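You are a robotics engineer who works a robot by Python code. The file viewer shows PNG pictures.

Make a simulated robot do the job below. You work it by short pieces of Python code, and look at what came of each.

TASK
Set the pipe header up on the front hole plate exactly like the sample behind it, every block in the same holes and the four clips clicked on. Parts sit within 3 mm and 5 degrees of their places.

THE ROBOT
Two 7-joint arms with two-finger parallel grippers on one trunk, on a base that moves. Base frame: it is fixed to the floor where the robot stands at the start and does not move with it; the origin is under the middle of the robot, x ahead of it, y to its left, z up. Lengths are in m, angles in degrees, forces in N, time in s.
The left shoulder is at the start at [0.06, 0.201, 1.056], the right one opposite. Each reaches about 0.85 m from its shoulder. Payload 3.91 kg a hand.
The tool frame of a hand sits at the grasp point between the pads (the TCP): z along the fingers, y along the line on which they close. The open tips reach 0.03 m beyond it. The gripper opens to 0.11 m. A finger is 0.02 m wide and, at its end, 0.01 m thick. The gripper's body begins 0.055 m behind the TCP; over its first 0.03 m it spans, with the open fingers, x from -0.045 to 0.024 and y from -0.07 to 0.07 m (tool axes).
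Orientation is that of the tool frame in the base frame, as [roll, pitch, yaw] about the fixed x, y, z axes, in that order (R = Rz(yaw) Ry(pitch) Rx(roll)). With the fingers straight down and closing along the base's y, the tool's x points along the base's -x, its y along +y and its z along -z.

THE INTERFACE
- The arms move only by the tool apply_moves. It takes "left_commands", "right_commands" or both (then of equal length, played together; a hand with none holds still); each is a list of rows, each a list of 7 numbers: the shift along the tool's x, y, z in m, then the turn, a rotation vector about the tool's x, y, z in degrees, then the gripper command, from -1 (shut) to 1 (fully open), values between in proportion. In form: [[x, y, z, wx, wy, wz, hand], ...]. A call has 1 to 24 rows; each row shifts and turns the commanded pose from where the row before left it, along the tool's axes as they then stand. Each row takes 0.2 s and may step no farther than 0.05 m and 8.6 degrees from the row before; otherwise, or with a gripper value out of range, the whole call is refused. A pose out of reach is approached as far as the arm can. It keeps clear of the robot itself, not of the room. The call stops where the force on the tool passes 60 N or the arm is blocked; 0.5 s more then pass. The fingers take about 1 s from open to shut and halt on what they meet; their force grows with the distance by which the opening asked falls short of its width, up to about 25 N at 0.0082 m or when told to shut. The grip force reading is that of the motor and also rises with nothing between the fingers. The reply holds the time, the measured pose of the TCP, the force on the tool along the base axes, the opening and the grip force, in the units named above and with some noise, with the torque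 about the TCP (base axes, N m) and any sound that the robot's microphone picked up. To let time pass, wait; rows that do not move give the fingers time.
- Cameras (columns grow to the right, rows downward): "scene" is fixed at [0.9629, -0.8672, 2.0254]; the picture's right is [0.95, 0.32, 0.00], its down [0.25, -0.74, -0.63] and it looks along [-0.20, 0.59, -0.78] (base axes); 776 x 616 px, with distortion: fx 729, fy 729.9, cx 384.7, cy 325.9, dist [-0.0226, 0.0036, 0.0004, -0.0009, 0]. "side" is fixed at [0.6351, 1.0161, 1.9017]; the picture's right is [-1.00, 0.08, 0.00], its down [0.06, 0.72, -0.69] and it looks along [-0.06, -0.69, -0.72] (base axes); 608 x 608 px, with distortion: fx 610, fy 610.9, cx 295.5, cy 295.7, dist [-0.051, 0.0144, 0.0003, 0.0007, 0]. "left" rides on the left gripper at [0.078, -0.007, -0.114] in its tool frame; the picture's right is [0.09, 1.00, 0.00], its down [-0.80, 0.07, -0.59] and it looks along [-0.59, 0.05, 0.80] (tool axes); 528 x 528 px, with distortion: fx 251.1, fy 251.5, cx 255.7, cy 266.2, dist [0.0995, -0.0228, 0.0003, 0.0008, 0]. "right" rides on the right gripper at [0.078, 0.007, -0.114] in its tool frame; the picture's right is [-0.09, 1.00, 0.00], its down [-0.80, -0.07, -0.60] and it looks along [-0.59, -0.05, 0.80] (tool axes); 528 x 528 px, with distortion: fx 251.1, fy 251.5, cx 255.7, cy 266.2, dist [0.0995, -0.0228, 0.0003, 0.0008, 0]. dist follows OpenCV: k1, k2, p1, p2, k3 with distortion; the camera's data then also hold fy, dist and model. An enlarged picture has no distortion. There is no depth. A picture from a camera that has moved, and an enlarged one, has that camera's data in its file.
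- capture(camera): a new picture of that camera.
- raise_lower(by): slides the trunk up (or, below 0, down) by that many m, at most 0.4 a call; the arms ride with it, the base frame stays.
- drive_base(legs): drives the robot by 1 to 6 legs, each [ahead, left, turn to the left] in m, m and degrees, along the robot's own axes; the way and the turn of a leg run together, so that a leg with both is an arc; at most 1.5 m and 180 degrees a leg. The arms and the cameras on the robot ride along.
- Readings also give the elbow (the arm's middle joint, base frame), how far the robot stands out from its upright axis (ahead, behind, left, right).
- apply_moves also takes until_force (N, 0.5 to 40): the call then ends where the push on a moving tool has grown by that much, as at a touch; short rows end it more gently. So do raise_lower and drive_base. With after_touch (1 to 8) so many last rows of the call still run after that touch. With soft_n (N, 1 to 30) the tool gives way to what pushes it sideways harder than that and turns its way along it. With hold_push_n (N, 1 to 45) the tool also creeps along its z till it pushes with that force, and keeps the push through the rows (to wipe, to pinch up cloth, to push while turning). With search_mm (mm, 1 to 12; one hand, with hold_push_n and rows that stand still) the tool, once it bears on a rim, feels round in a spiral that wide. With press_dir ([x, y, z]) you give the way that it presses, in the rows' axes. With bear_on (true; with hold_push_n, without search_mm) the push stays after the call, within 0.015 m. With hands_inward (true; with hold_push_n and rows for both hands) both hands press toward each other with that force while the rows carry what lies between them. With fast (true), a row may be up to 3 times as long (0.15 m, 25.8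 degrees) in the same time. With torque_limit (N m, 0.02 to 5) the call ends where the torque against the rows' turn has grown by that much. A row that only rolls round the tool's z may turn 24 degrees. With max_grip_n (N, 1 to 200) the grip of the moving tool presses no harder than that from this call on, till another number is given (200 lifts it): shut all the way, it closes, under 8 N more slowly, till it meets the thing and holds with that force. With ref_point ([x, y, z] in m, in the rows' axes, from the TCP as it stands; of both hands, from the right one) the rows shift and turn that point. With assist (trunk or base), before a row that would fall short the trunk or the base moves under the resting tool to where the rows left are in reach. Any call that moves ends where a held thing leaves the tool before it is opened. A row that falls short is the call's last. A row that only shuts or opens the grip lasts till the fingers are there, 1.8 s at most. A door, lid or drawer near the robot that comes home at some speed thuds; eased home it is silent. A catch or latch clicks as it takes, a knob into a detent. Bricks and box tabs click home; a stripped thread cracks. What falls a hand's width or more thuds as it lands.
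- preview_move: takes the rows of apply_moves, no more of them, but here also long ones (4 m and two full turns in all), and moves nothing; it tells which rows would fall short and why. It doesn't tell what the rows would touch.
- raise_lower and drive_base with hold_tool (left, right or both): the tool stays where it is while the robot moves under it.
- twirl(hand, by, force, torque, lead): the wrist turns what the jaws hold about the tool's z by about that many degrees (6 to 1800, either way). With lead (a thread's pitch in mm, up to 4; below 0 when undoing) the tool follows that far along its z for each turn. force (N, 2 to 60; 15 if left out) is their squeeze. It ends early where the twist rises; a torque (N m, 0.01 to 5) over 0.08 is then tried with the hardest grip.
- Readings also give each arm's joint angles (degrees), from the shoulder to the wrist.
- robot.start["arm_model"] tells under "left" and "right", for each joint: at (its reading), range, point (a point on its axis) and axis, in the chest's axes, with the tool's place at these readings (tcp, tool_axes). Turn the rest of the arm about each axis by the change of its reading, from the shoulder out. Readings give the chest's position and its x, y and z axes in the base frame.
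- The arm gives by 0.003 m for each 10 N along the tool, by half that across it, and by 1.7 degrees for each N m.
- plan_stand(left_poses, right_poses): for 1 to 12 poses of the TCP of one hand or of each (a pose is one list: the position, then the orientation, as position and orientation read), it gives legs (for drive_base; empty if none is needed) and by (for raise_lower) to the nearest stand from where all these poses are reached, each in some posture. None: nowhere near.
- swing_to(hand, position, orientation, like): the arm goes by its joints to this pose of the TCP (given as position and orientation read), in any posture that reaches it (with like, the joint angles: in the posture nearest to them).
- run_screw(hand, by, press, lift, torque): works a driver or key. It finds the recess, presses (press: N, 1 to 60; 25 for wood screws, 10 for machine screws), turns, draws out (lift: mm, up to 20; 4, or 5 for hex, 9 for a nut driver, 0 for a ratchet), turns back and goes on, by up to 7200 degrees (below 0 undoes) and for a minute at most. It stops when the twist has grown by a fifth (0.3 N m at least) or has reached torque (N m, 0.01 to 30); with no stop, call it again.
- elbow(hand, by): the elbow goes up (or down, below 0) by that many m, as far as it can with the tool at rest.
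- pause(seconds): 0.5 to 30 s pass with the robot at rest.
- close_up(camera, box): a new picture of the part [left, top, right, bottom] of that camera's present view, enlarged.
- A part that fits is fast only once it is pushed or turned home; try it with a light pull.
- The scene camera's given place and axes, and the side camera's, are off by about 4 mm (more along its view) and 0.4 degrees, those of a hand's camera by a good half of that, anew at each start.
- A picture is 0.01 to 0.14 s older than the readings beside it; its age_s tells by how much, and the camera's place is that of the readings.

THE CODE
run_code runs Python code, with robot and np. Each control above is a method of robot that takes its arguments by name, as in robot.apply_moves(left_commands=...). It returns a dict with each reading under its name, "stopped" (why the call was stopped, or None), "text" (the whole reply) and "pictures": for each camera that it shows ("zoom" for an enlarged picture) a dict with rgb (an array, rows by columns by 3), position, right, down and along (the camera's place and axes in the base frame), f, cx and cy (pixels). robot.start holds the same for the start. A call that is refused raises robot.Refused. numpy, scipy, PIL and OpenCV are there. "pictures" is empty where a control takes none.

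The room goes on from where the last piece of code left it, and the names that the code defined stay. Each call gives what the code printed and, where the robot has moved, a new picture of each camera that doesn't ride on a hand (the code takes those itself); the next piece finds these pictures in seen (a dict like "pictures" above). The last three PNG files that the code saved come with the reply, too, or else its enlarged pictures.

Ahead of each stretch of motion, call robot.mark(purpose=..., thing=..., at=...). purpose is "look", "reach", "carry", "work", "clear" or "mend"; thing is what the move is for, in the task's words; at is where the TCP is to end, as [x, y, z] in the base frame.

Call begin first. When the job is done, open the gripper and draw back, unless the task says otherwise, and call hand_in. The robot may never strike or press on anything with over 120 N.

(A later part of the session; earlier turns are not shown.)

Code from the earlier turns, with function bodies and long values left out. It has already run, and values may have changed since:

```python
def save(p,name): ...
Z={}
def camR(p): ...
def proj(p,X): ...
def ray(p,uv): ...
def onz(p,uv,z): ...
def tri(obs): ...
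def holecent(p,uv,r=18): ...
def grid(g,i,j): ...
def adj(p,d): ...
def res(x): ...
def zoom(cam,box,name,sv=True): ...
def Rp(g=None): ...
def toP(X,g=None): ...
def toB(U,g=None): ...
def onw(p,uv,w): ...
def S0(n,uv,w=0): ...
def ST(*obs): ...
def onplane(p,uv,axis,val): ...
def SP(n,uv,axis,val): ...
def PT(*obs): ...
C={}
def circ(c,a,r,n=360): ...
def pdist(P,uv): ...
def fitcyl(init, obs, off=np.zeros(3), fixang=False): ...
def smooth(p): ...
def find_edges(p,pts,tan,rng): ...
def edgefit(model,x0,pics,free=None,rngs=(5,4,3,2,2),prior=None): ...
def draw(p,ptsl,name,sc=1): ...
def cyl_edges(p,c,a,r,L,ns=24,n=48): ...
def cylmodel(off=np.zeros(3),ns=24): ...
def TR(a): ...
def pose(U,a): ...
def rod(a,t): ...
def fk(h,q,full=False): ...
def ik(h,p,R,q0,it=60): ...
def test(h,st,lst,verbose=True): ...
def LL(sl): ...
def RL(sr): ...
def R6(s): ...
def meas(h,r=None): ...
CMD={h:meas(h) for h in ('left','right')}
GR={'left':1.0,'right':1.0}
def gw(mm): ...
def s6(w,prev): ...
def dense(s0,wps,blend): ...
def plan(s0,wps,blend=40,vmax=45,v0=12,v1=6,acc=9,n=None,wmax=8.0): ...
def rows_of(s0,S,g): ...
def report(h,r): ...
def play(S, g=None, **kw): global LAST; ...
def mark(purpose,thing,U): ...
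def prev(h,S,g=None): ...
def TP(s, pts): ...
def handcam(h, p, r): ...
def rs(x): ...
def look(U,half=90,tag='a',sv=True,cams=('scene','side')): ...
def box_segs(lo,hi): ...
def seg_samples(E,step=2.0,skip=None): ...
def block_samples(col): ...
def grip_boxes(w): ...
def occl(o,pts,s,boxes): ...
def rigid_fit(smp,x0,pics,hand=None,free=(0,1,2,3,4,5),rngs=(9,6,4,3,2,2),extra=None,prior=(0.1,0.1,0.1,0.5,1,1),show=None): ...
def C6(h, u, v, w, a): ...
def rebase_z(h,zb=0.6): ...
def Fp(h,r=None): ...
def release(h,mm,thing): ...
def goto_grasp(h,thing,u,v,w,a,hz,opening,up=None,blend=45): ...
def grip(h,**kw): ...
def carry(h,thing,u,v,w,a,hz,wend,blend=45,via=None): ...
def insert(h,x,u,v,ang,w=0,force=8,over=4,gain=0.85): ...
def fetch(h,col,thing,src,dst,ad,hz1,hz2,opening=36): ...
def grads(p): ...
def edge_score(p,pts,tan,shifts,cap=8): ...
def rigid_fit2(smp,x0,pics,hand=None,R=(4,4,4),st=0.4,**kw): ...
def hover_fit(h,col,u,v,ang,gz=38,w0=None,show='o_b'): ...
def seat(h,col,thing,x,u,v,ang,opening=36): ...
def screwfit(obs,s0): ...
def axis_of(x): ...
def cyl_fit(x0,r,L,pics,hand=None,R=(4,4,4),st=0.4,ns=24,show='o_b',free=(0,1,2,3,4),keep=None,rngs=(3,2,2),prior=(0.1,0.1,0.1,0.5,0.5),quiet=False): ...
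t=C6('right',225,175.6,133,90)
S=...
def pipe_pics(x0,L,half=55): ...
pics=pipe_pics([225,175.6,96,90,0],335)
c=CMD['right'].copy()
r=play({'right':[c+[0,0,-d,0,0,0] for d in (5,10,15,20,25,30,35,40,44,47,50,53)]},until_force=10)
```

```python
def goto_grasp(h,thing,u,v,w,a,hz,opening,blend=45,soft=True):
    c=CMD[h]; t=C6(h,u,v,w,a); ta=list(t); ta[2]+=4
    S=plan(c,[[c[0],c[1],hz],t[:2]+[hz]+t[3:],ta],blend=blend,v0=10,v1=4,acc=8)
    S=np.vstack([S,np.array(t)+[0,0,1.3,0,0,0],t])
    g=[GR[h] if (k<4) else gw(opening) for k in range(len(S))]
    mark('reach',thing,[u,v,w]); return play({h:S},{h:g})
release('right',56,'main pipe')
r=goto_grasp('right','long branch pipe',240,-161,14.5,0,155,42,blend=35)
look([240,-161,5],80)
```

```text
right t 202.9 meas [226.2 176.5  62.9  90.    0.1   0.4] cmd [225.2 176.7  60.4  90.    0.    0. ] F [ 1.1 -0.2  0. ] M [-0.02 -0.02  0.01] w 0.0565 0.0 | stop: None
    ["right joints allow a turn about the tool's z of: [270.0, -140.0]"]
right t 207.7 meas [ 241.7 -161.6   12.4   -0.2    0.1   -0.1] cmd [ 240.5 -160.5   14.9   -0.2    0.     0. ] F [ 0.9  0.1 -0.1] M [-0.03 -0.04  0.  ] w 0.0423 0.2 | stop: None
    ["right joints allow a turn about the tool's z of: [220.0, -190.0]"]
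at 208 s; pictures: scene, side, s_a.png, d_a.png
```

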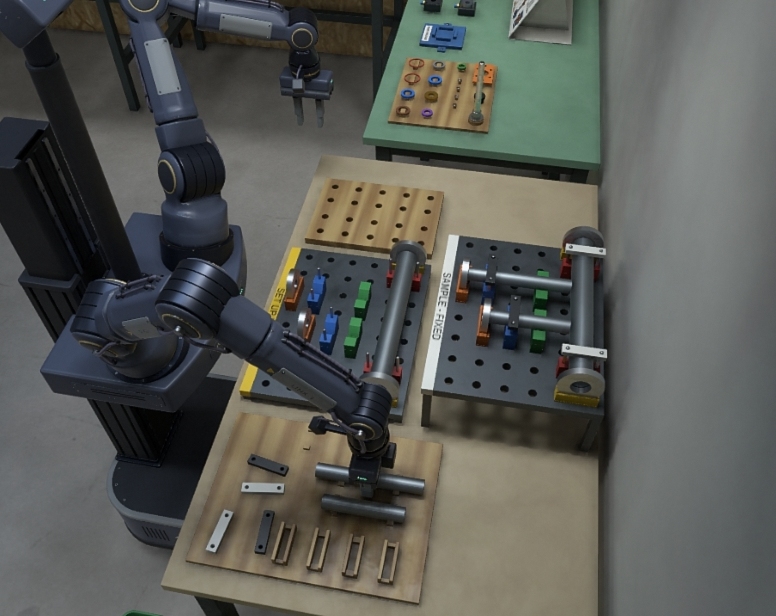

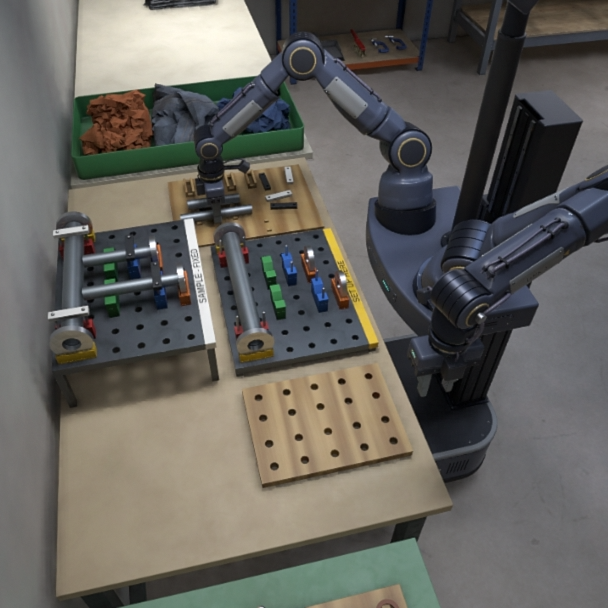

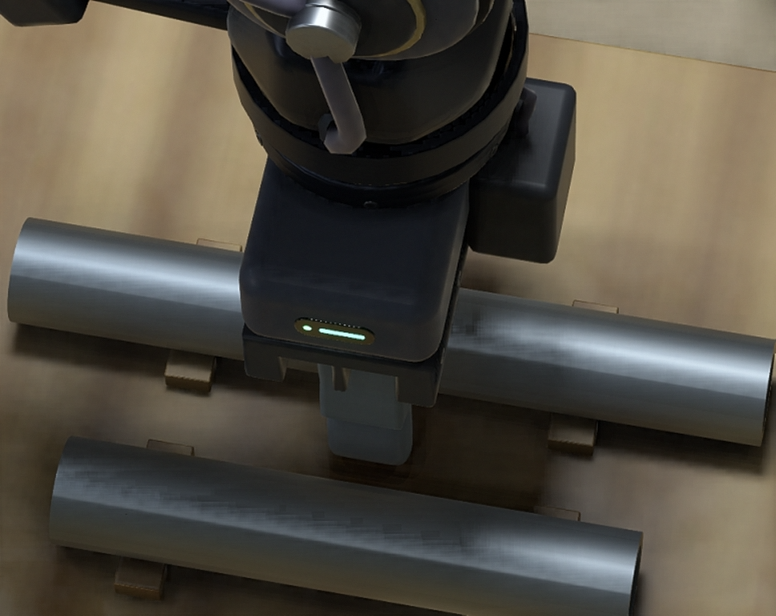

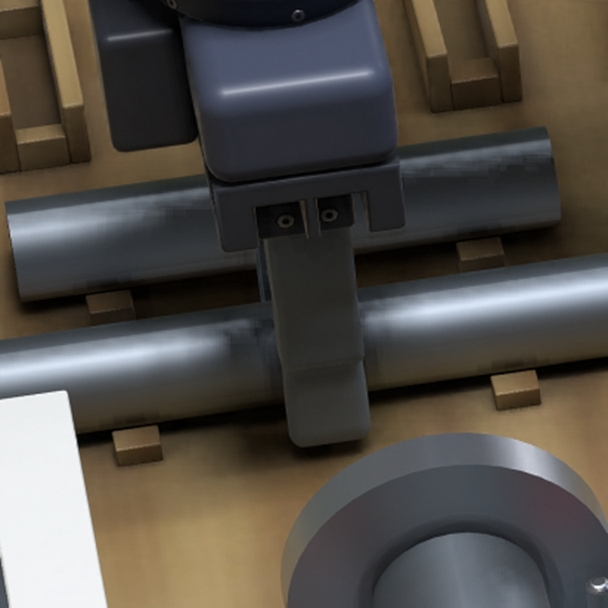

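```python
pics=look([225,90,46],70,'m1',sv=False)+look([225,270,46],70,'m2',sv=False)
MP=cyl_fit([225,176,46,90,0],21,335,pics,ns=60,R=(2,0.01,0.01),st=0.25,free=(0,3),keep=lambda p,P:(P[:,1]>65)&(P[:,1]<285),show=None,quiet=True) if False else None
def sil_fit(x0,r,L,pics,keep,free):
    masks={}
    for p in pics:
        pts,tan=cyl_edges(p,np.array(x0[:3],float),axis_of(x0),r,L,80,64); masks[id(p)]=keep(p,pts)
    def m(p,x):
        pts,tan=cyl_edges(p,x[:3],axis_of(x),r,L,80,64); v=masks[id(p)]; return pts[v],tan[v]
    x,e,n=edgefit(m,x0,pics,free=list(free),rngs=(5,4,3,2)); print('sil',np.round(x,2),round(e,2),n); return x
MP=sil_fit([225,176,46,90,0],21,335,pics,lambda p,P:(P[:,1]>65)&(P[:,1]<285),(0,3))
r=grip('right')
if 0.0245<r['right_gripper_width']<0.028 and np.abs(Fp('right')).max()<12:
    r=carry('right','long branch pipe',107.5,225,119,0,152,67,blend=40)
    pics=look([105,225,98],115,sv=False)
    x=cyl_fit([107,225,97,0,0],13.5,196,pics,hand=(np.array([107,225,119,0,0,0.]),27),ns=60,R=(5,5,5),st=0.5,rngs=(4,3,2,2))
```

```text
sil [224.7  176.    46.    90.02   0.  ] 0.78 225
right t 208.9 meas [ 242.1 -159.5   14.    -0.2    0.2   -0. ] cmd [ 240.5 -160.5   14.9   -0.2    0.     0. ] F [-2.   2.4  1.9] M [-0.01  0.    0.04] w 0.0267 25.0 | stop: None
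    ["right joints allow a turn about the tool's z of: [220.0, -190.0]"]
right t 212.7 meas [109.3 225.1 118.8  -0.3   0.3  -0.1] cmd [108.  225.5 119.4  -0.2   0.    0. ] F [-0.2 -0.2 -3. ] M [-0.01 -0.03  0.02] w 0.0267 24.6 | stop: None
    ["right joints allow a turn about the tool's z of: [180.0, -250.0]"]
  search best [ 0.5  0.  -0.5] second [ 0.  3. -4.] ratio 0.86
fit [107.69 224.93  96.75  -0.12  -0.02] 0.25 399
at 213 s; pictures: scene, side, o_b0.png, o_b1.png
```

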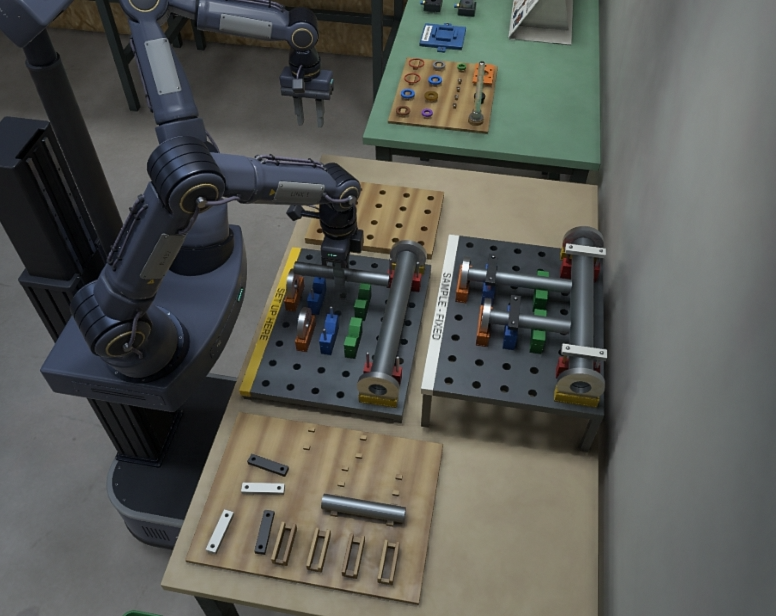

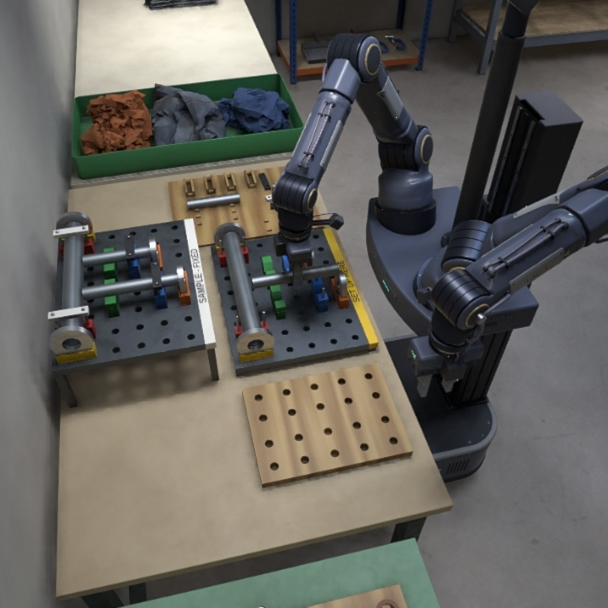

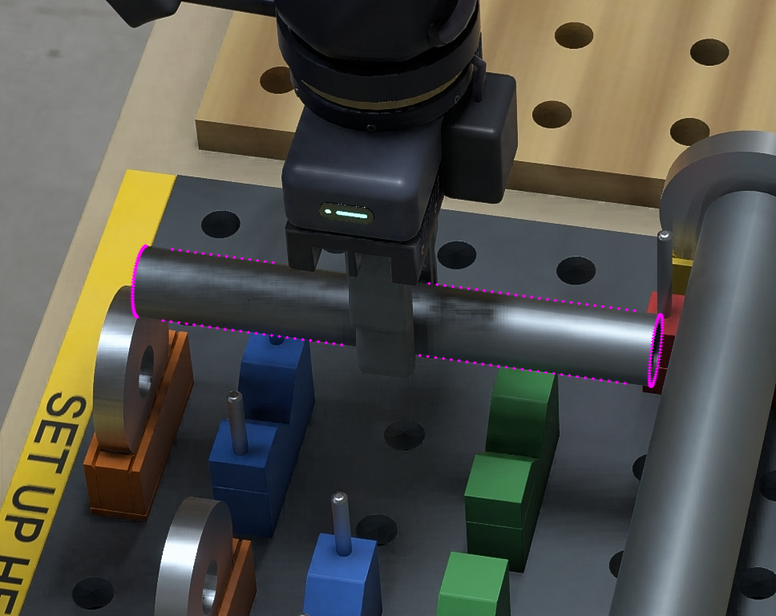

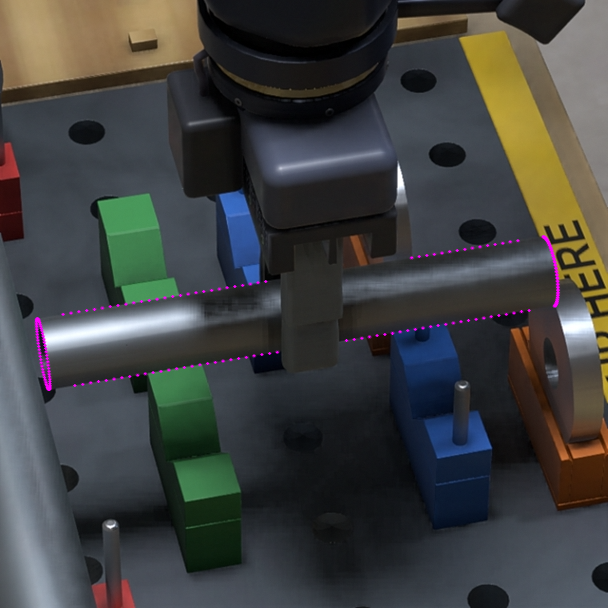

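```python
c=CMD['right'].copy(); c[3]+=0.1
r=play({'right':[c+[du,0,-d,0,0,0] for du,d in ((0,5),(-0.3,10),(-1,15),(-1.8,19),(-2.4,23),(-2.6,26))]},until_force=4)
pics=look([105,225,70],115,sv=False)
x=cyl_fit([105,225,70.7,0,0],13.5,196,pics,hand=(np.array([105,225,92,0,0,0.]),27),ns=60,R=(3,3,3),st=0.4,rngs=(3,2,2))
```

```text
right t 214.3 meas [107.4 225.9  92.1  -0.3   0.2  -0.1] cmd [105.4 225.5  93.4  -0.    0.    0. ] F [ 0.2 -0.  -4.1] M [ 0.01 -0.    0.01] w 0.0267 25.6 | stop: None
    ["right joints allow a turn about the tool's z of: [180.0, -250.0]"]
  search best [-0.6  0.2 -0.6] second [-1.   1.8 -2.2] ratio 0.88
fit [104.48 225.1   70.3   -0.08  -0.07] 0.25 371
at 214 s; pictures: scene, side, o_b0.png, o_b1.png
```

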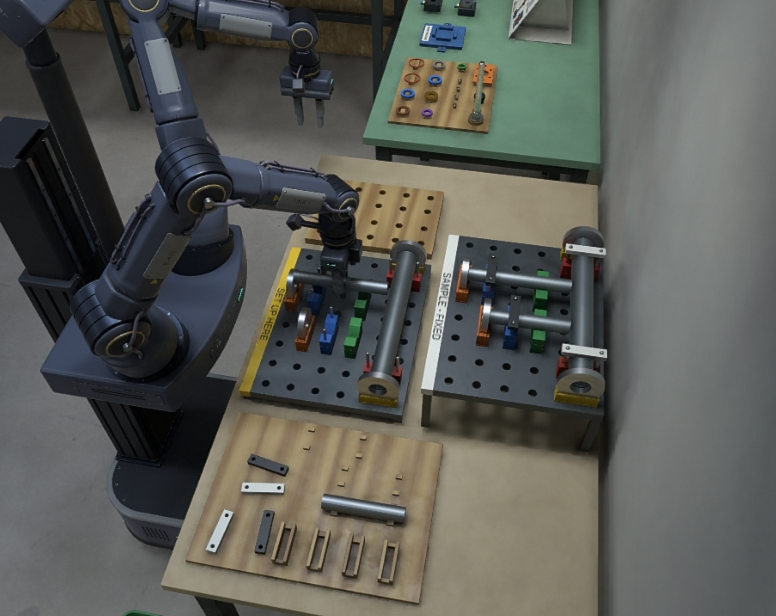

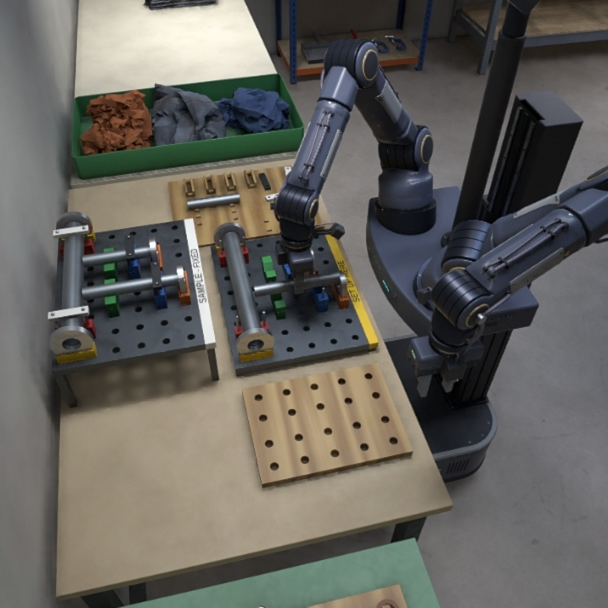

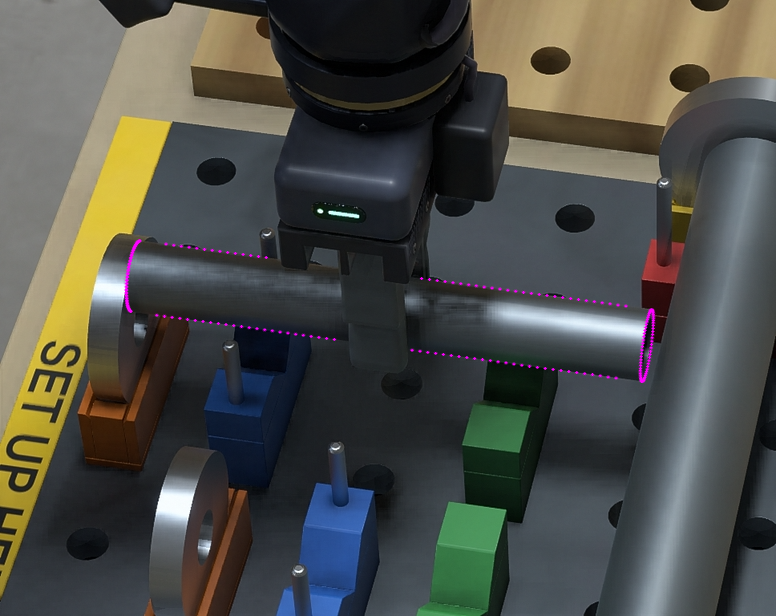

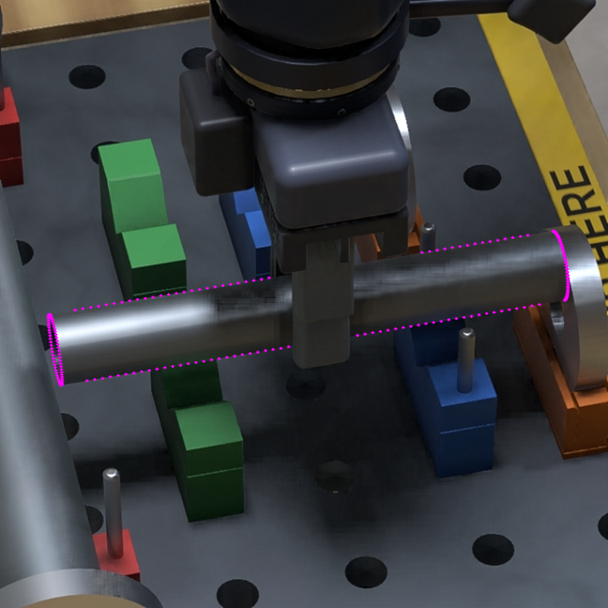

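```python
c=CMD['right'].copy(); c[0]+=0.25; c[1]-=0.2
r=play({'right':[c+[0,0,-d,0,0,0] for d in (5,10,15,19,22,24.5,26.5)]},until_force=6)
if r['stopped']: rebase_z('right',-0.4)
pics=look([105,225,46],115,sv=False)
y=cyl_fit([105,225,46,0,0],13.5,196,pics,hand=(np.array([105,225,67,0,0,0.]),27),ns=60,R=(2,2,2),st=0.4,rngs=(3,2,2),show='o_c')
```

```text
right t 215.9 meas [106.8 225.7  66.6  -0.3   0.2  -0.1] cmd [105.6 225.3  66.9  -0.    0.    0. ] F [-0.3 -1.8  1. ] M [-0.  -0.1  0. ] w 0.0267 25.4 | stop: None
    ["right joints allow a turn about the tool's z of: [180.0, -260.0]"]
  search best [-0.4 -0.  -0.4] second [-0.8  1.2 -2. ] ratio 0.88
fit [104.64 224.82  45.52  -0.05  -0.  ] 0.46 335
at 216 s; pictures: scene, side, o_c0.png, o_c1.png
```

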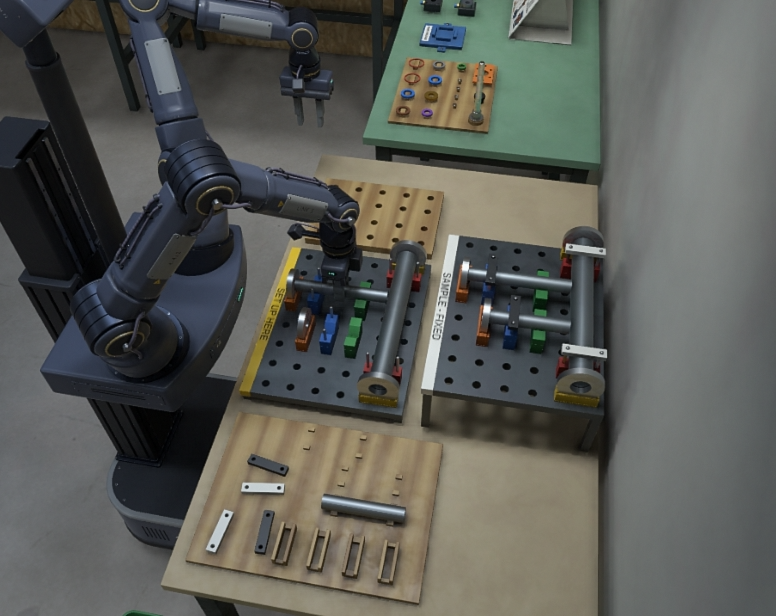

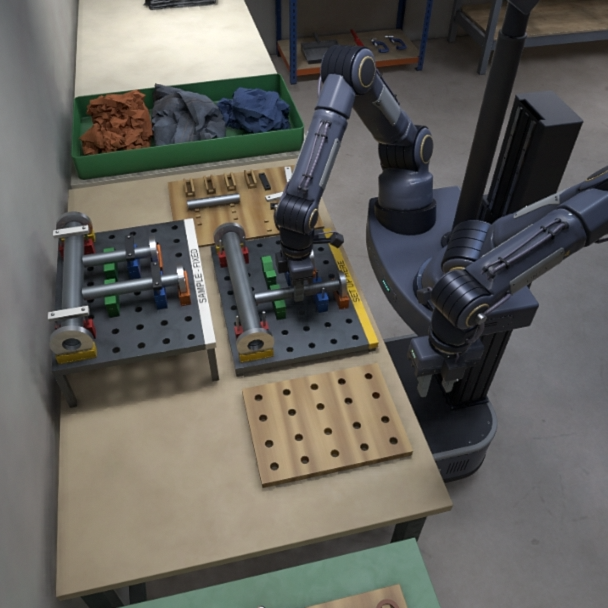

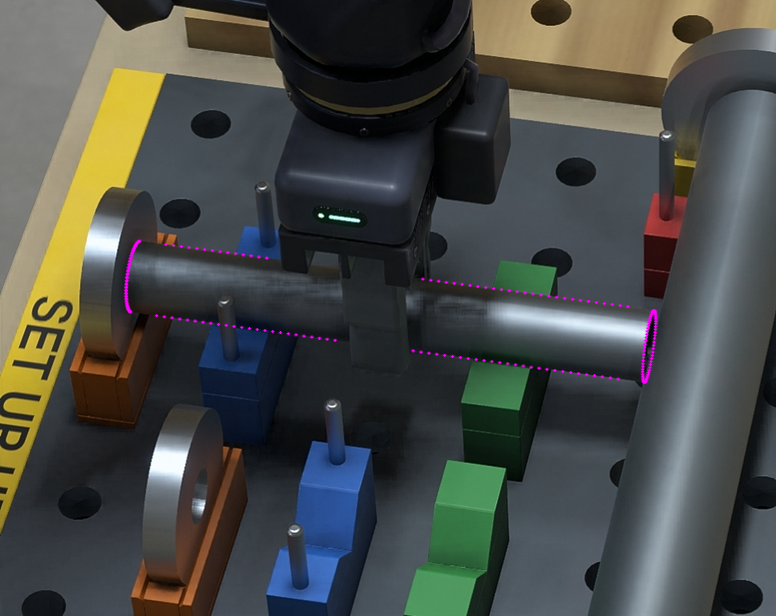

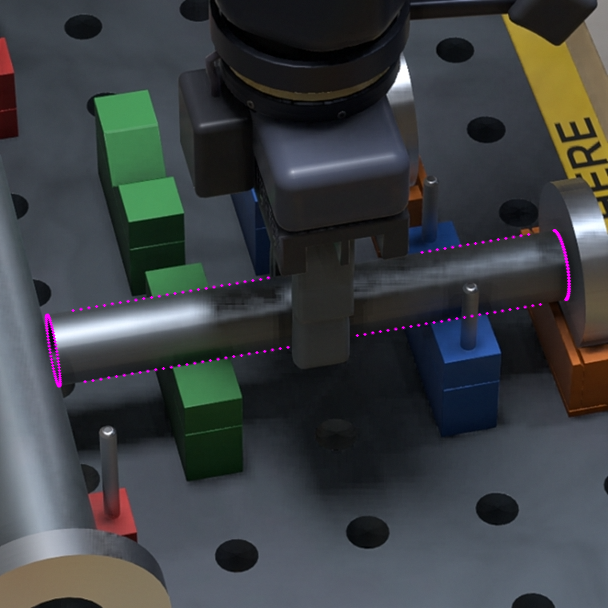

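```python
release('right',42,'long branch pipe')
r=goto_grasp('right','short branch pipe',235,-218.5,15.5,0,155,42,blend=35)
r=grip('right')
if 0.0245<r['right_gripper_width']<0.028 and np.abs(Fp('right')).max()<12:
    r=carry('right','short branch pipe',127.3,125,120,0,152,68,blend=30)
    pics=look([130,125,98],95,sv=False)
    x=cyl_fit([132.5,125,97,0,0],13.5,146,pics,hand=(np.array([127.5,125,119,0,0,0.]),27),ns=50,R=(5,5,5),st=0.5,rngs=(4,3,2,2))
```

```text
right t 217.2 meas [107.2 226.   66.4  -0.3   0.3  -0.2] cmd [105.6 225.3  66.9  -0.    0.    0. ] F [-0.5 -0.5  0.2] M [-0.    0.04  0.  ] w 0.0416 0.0 | stop: None
    ["right joints allow a turn about the tool's z of: [180.0, -260.0]"]
right t 221.7 meas [ 237.3 -218.3   14.7   -0.1   -0.2    0.1] cmd [ 235.5 -218.    15.9   -0.2    0.     0. ] F [ 0.3  0.4 -0.8] M [-0.02 -0.03 -0.03] w 0.0416 0.2 | stop: None
    ["right joints allow a turn about the tool's z of: [220.0, -180.0]"]
right t 222.9 meas [ 237.1 -218.3   15.    -0.1   -0.1   -0. ] cmd [ 235.5 -218.    15.9   -0.2    0.     0. ] F [ 0.2 -0.   1.5] M [ 0.01  0.1  -0.01] w 0.0266 25.3 | stop: None
    ["right joints allow a turn about the tool's z of: [220.0, -180.0]"]
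right t 226.5 meas [128.5 125.5 119.2  -0.2   0.   -0. ] cmd [127.8 125.5 120.4  -0.2   0.    0. ] F [ 0.6 -0.1 -1.5] M [ 0.03  0.02 -0.02] w 0.0266 25.5 | stop: None
    ["right joints allow a turn about the tool's z of: [200.0, -240.0]"]
  search best [ 0.   0.  -0.5] second [-0.5  0.5 -2. ] ratio 0.89
fit [132.36 124.64  96.4   -0.12   0.  ] 0.28 362
at 227 s; pictures: scene, side, o_b0.png, o_b1.png
```

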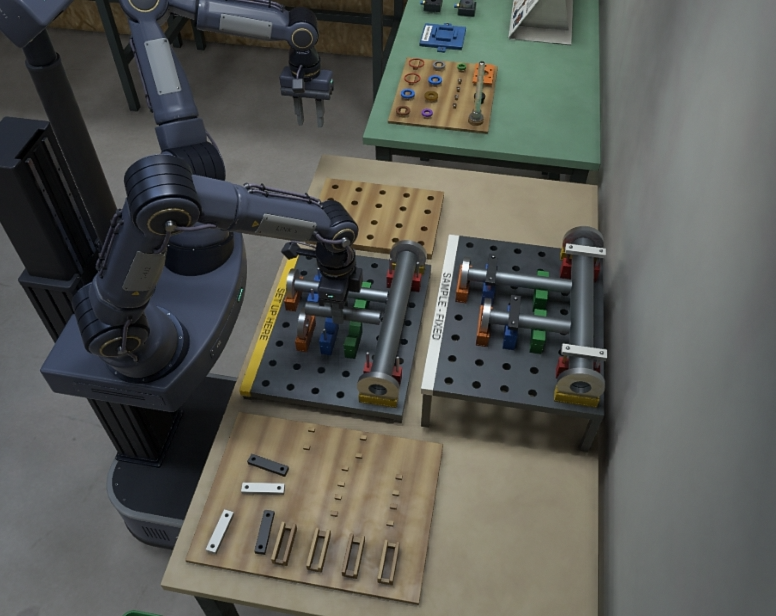

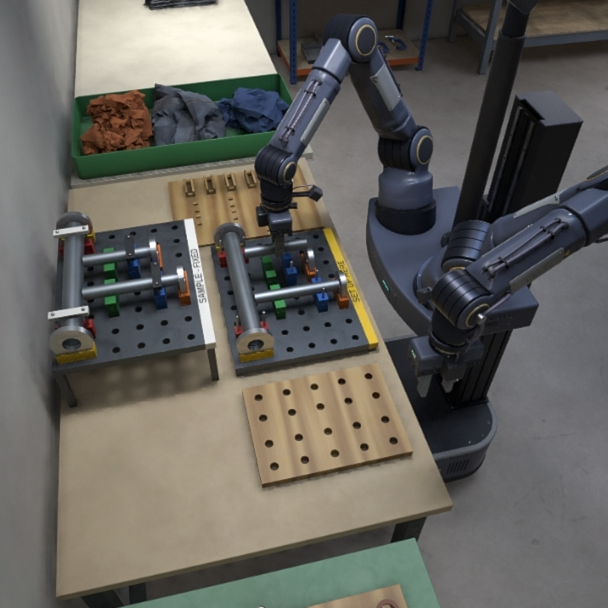

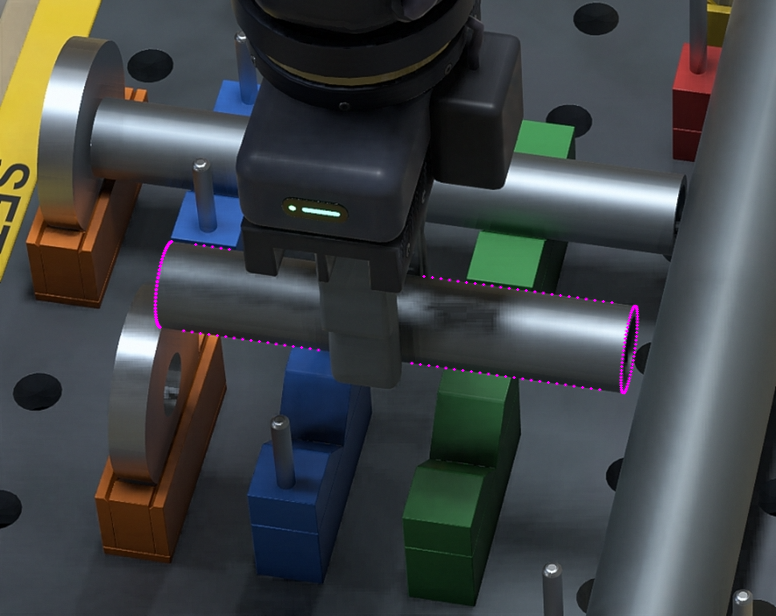

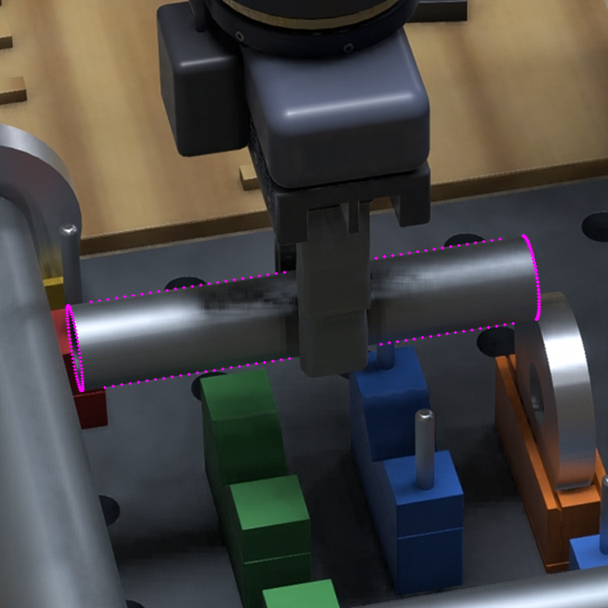

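```python
c=CMD['right'].copy(); c[3]+=0.1; c[1]+=0.4
r=play({'right':[c+[du,0,-d,0,0,0] for du,d in ((0,5),(-0.2,10),(-0.8,15),(-1.4,19),(-1.8,23),(-2.0,26))]},until_force=4)
pics=look([130,125,70],95,sv=False)
x=cyl_fit([130,125,70.4,0,0],13.5,146,pics,hand=(np.array([125,125,93,0,0,0.]),27),ns=50,R=(3,3,3),st=0.4,rngs=(3,2,2))
```

```text
right t 228.1 meas [127.6 125.   93.4  -0.1   0.   -0.1] cmd [125.8 125.9  94.4  -0.    0.    0. ] F [-0.7  0.1 -2.7] M [ 0.02  0.01 -0.02] w 0.0266 24.6 | stop: None
    ["right joints allow a turn about the tool's z of: [200.0, -240.0]"]
  search best [ 0.2 -0.2 -0.2] second [-0.6  1.8 -2.6] ratio 0.90
fit [129.95 124.87  70.24  -0.11  -0.15] 0.28 329
at 228 s; pictures: scene, side, o_b0.png, o_b1.png
```

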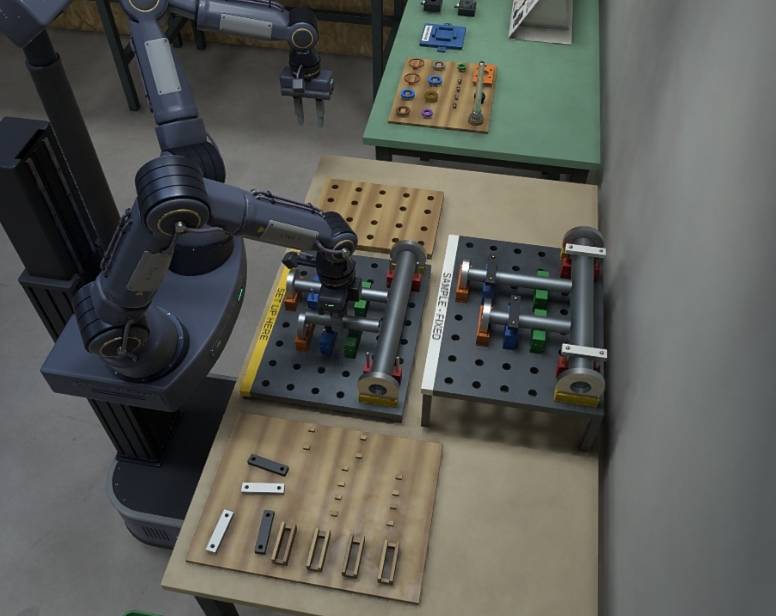

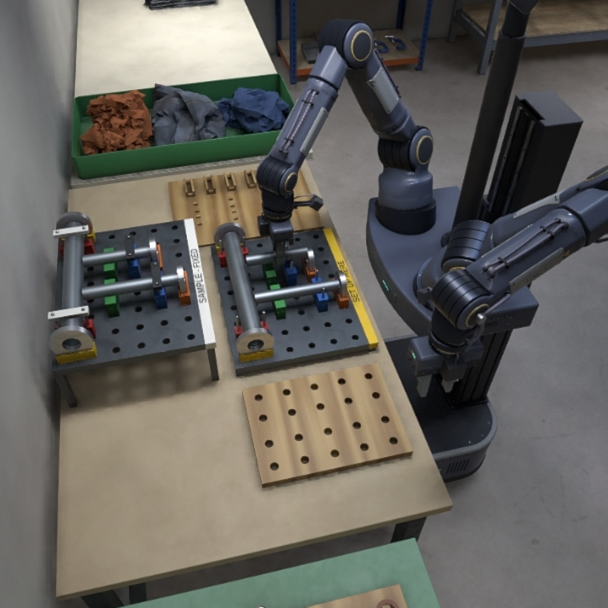

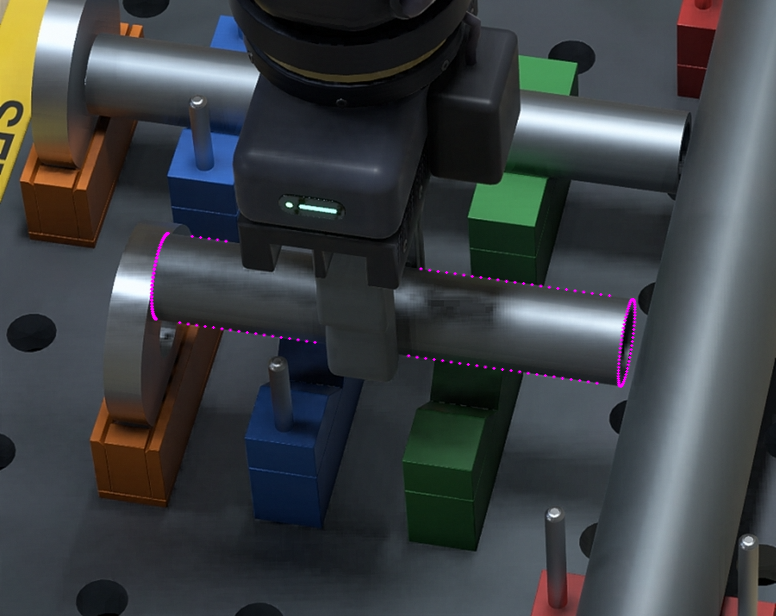

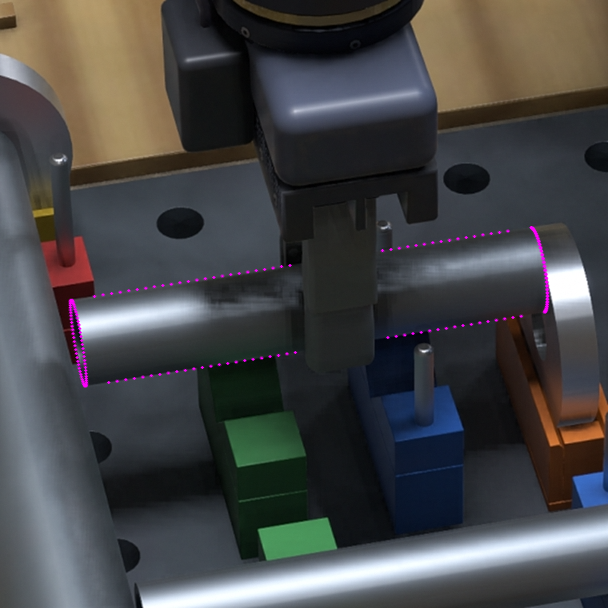

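```python
c=CMD['right'].copy(); c[1]+=0.3
r=play({'right':[c+[0,0,-d,0,0,0] for d in (5,10,15,19,22,24.5,26.3)]},until_force=6)
if r['stopped']: rebase_z('right',-0.6)
pics=look([130,125,46],95,sv=False)
y=cyl_fit([130,125,46,0,0],13.5,146,pics,hand=(np.array([125,125,69,0,0,0.]),27),ns=50,R=(2,2,2),st=0.4,rngs=(3,2,2),show='o_c')
if abs(y[2]-45.8)<0.9 and abs(y[0]-130)<1.2:
    release('right',38,'short branch pipe')
    u,v,_=C['whiteA'][0]
    r=goto_grasp('right','white clip',u,v,15,8.64,150,30,blend=35)
    look([u,v,0],70); zoom('right',[130,110,390,370],'r_z')
```

```text
right t 229.9 meas [127.8 125.7  67.4  -0.2   0.1  -0. ] cmd [125.8 126.2  68.1  -0.    0.    0. ] F [-0.2  1.   1.9] M [-0.01  0.1  -0.04] w 0.0266 24.9 | stop: None
    ["right joints allow a turn about the tool's z of: [200.0, -250.0]"]
  search best [ 0.8 -0.  -0.4] second [ 0.4  1.6 -2. ] ratio 0.88
fit [131.06 125.13  45.76  -0.14   0.04] 0.26 295
right t 231.6 meas [128.1 125.5  67.7  -0.2   0.2  -0.1] cmd [125.8 126.2  68.1  -0.    0.    0. ] F [-0.2  0.4  0.3] M [ 0.02 -0.02  0.01] w 0.0377 0.2 | stop: None
    ["right joints allow a turn about the tool's z of: [200.0, -240.0]"]
right t 235.3 meas [  55.  -212.2   18.2    8.2    0.1    0.4] cmd [  55.  -210.3   15.4    8.5    0.     0. ] F [-2.  -1.3 14.4] M [0.25 0.16 0.04] w 0.0294 0.1 | stop: None
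    ["right joints allow a turn about the tool's z of: [270.0, -180.0]"]
at 235 s; pictures: scene, side, s_a.png, d_a.png, r_z.png
```

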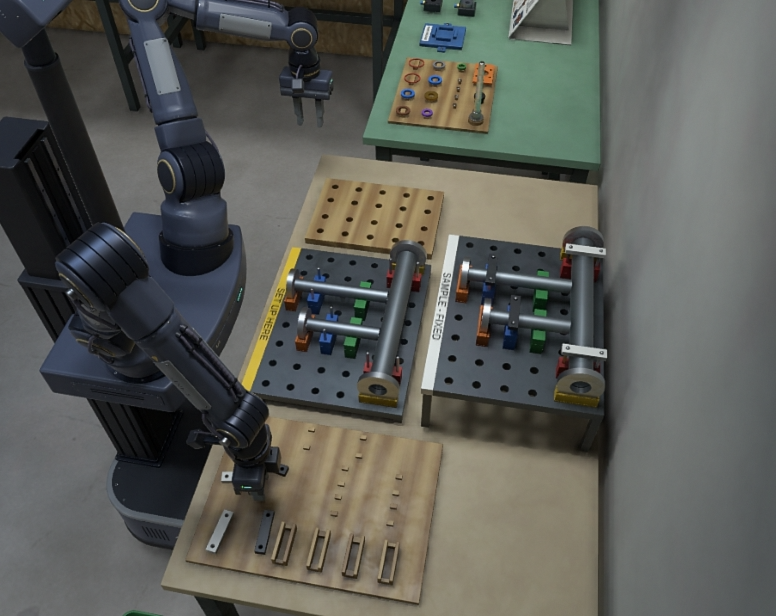

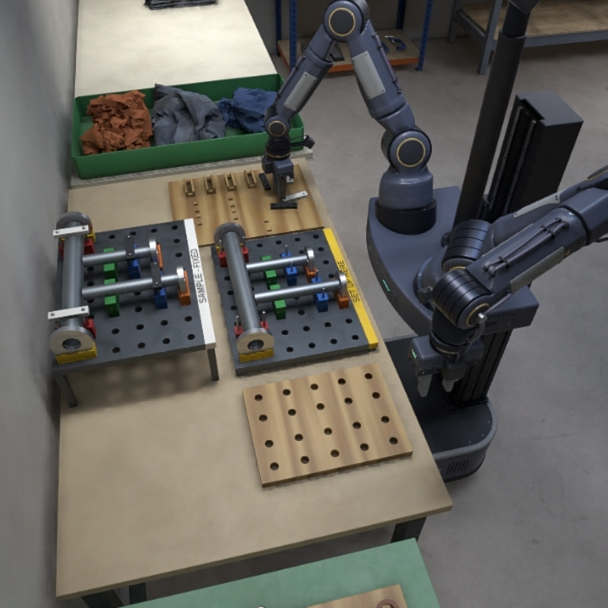

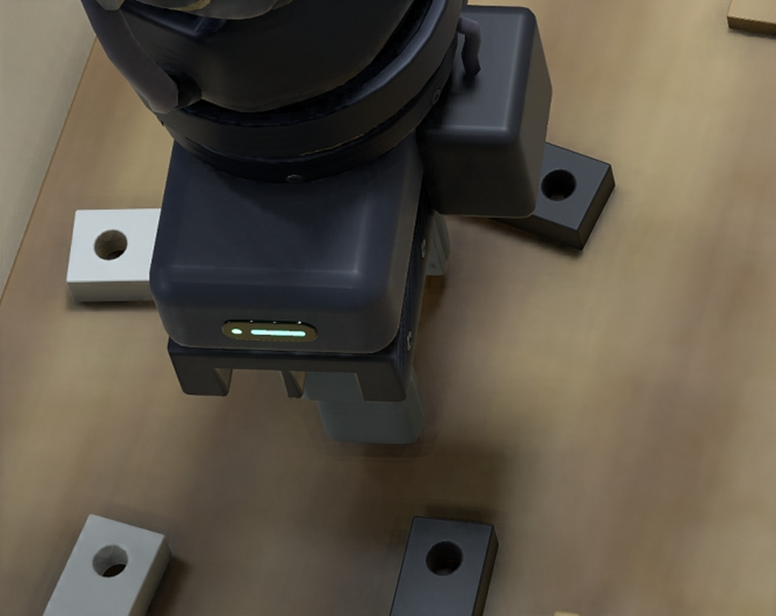

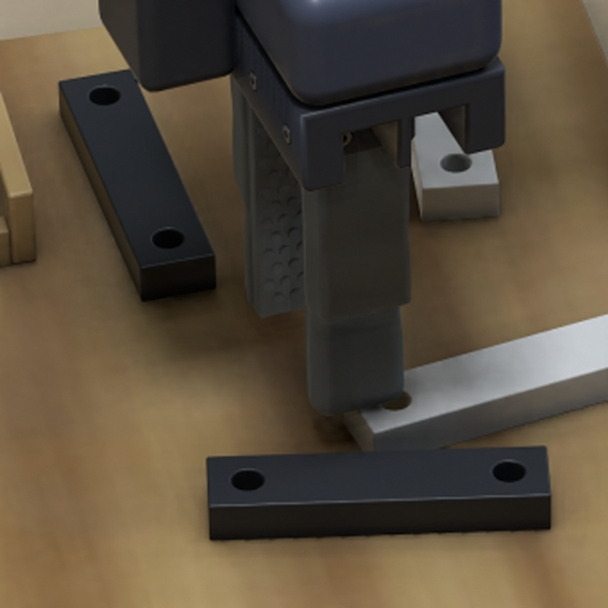

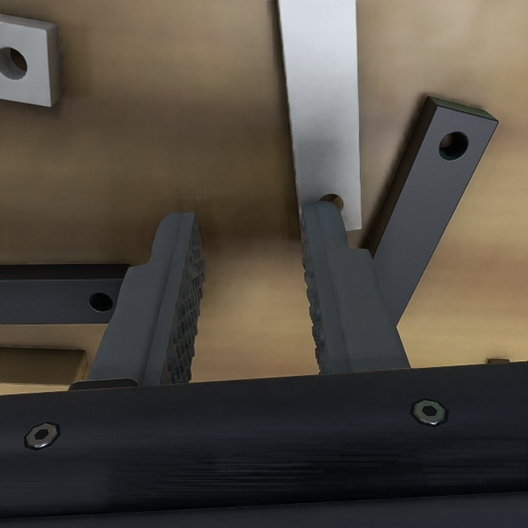

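```python
print(r['text'])
wz=-11.2
print('white hole',onw(Z['s_a'],(110,244),wz),onw(Z['d_a'],(396,400),wz))
print('black A',onw(Z['d_a'],(509,470),wz),onw(Z['d_a'],(247,480),wz),onw(Z['s_a'],(558,184),wz))
print('white B',onw(Z['s_a'],(109,560),wz),'black B',onw(Z['s_a'],(443,557),wz))
c0=np.array([125.8,126.2,68.1,0,0,0]); t=C6('right',u,v,15,8.64); ta=list(t); ta[2]+=4
print(np.round(plan(c0,[[c0[0],c0[1],150],t[:2]+[150]+t[3:],ta],blend=35,v0=10,v1=4,acc=8)[:,:4]))
zoom('scene',[190,430,330,570],'s_a'); zoom('side',[240,150,330,240],'d_a'); zoom('scene',[270,230,440,410],'s_b')
```

```text
time: 235.3
left_position: [0.336, 0.425, 1.0395]
left_orientation: [-179.9, -0.1, -82.0]
left_ft_force: [-0.2, -0.4, 0.4]
left_moment: [-0.02, 0.0, 0.01]
left_gripper_width: 0.0364
left_grasp_force: 0.1
left_joint angles: [-36.1, -22.7, -61.6, 109.9, -39.3, 75.3, 73.3]
left_elbow: [0.0616, 0.2997, 1.3272]
right_position: [0.5606, -0.3837, 0.8686]
right_orientation: [179.6, -0.1, -163.5]
right_ft_force: [-1.8, -1.6, 14.4]
right_moment: [0.22, 0.19, 0.04]
right_gripper_width: 0.0294
right_grasp_force: 0.1
right_joint angles: [9.2, 23.9, -21.5, 118.0, -16.9, 31.4, -22.8]
right_elbow: [0.4, -0.3682, 1.3423]
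right joints allow a turn about the tool's z of: [270.0, -180.0]
trunk travel left (down, up): [-0.502, 0.088]
robot x, y, heading: [0.1634, -0.0686, 8.2]
stands out: [0.404, 0.287, 0.515, 0.424]
chest position: [0.1616, -0.0723, 1.0575]
chest axes: [[0.9901, 0.1406, -0.0003], [-0.1406, 0.9901, -0.0007], [0.0002, 0.0007, 1.0]]
white hole [ -16.2785 -201.246   -11.2   ] [  39.9516 -189.3509  -11.2   ]
black A [  20.9901 -159.0919  -11.2   ] [  78.3803 -168.8316  -11.2   ] [  78.5292 -168.9107  -11.2   ]
white B [   7.1907 -273.4328  -11.2   ] black B [  78.0094 -259.8827  -11.2   ]
[[ 126.  126.   82.    0.]
 [ 126.  126.  103.    0.]
 [ 125.  123.  132.    0.]
 [ 119.   94.  150.    1.]
 [ 110.   51.  150.    2.]
 [ 101.    7.  150.    3.]
 [  92.  -36.  150.    4.]
 [  82.  -80.  150.    5.]
 [  73. -123.  150.    6.]
 [  64. -167.  150.    7.]
 [  56. -205.  136.    8.]
 [  55. -210.   98.    8.]
 [  55. -210.   67.    8.]
 [  55. -210.   43.    8.]
 [  55. -210.   27.    8.]
 [  55. -210.   19.    8.]]
at 235 s; pictures: s_a.png, d_a.png, s_b.png
```

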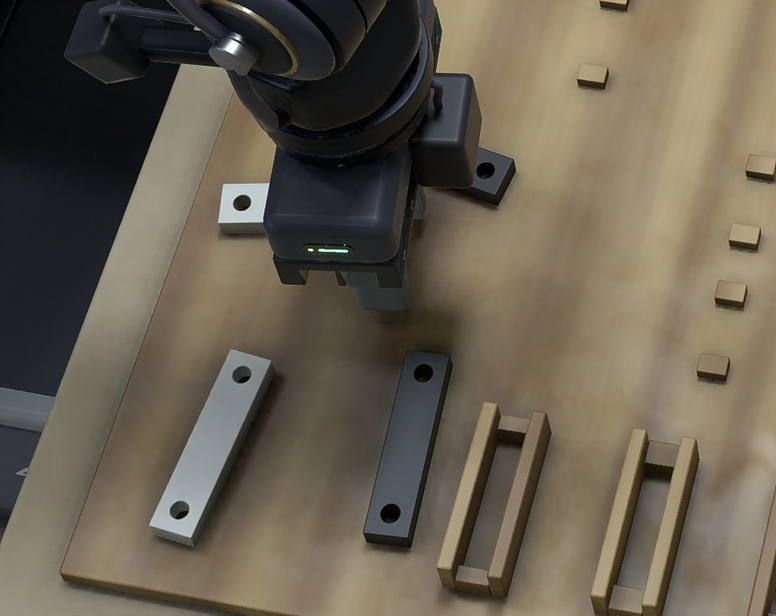

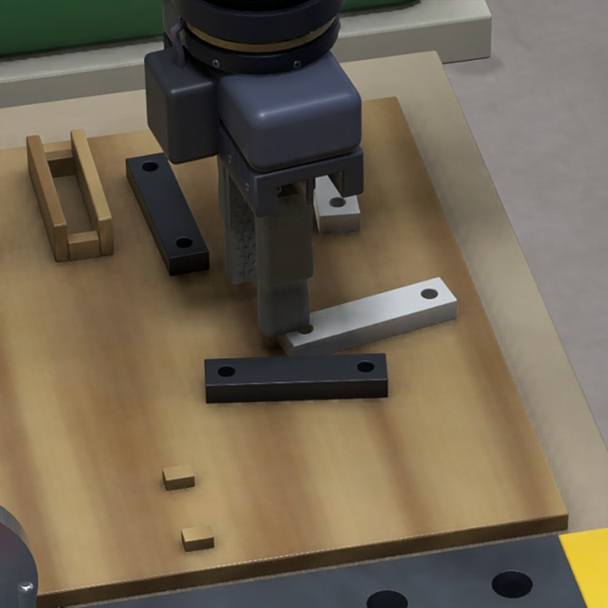

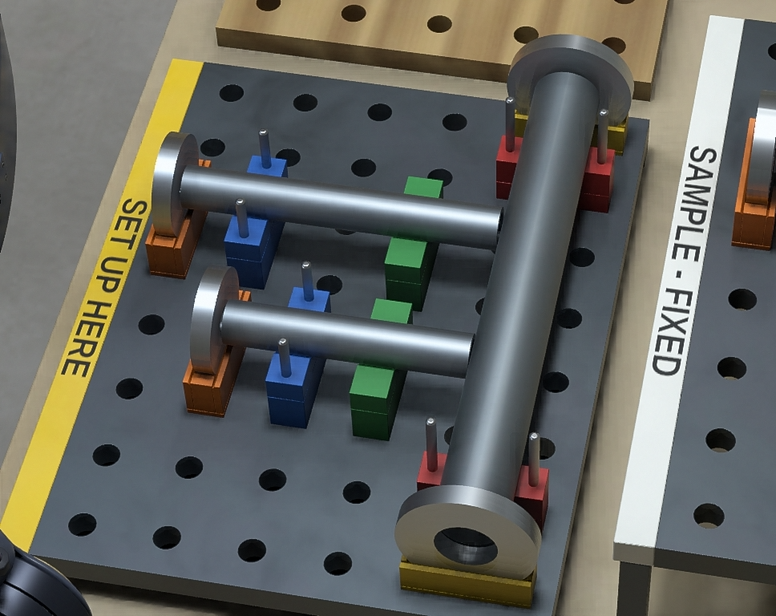

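```python
c=CMD['right'].copy()
wc=np.array([11.84,-195.3]); wa=11.94; e=np.array([np.cos(np.radians(wa)),np.sin(np.radians(wa))]); g=wc-1.0*e
t=C6('right',g[0],g[1],26,wa)
S=plan(c,[[c[0],c[1],34],t[:2]+[34]+t[3:],t],blend=7,vmax=14,v0=5,v1=3,acc=3); print(len(S))
mark('mend','white clip',[g[0],g[1],26])
r=play({'right':S},{'right':[GR['right']]*3+[gw(26)]*(len(S)-3)})
look([g[0],g[1],0],60); zoom('right',[130,110,390,370],'r_z')
print(r['right_joint angles'])
```

```text
8
right t 237.2 meas [  12.  -196.8   24.3   11.6    0.     0.1] cmd [  11.4 -195.    26.4   11.8    0.     0. ] F [ 0.1 -0.8 -0.3] M [-0.03  0.01  0.  ] w 0.0252 0.0 | stop: None
    ["right joints allow a turn about the tool's z of: [280.0, -170.0]"]
[6.7, 18.1, -23.8, 127.0, -22.1, 28.4, -21.8]
at 237 s; pictures: scene, side, s_a.png, d_a.png, r_z.png
```

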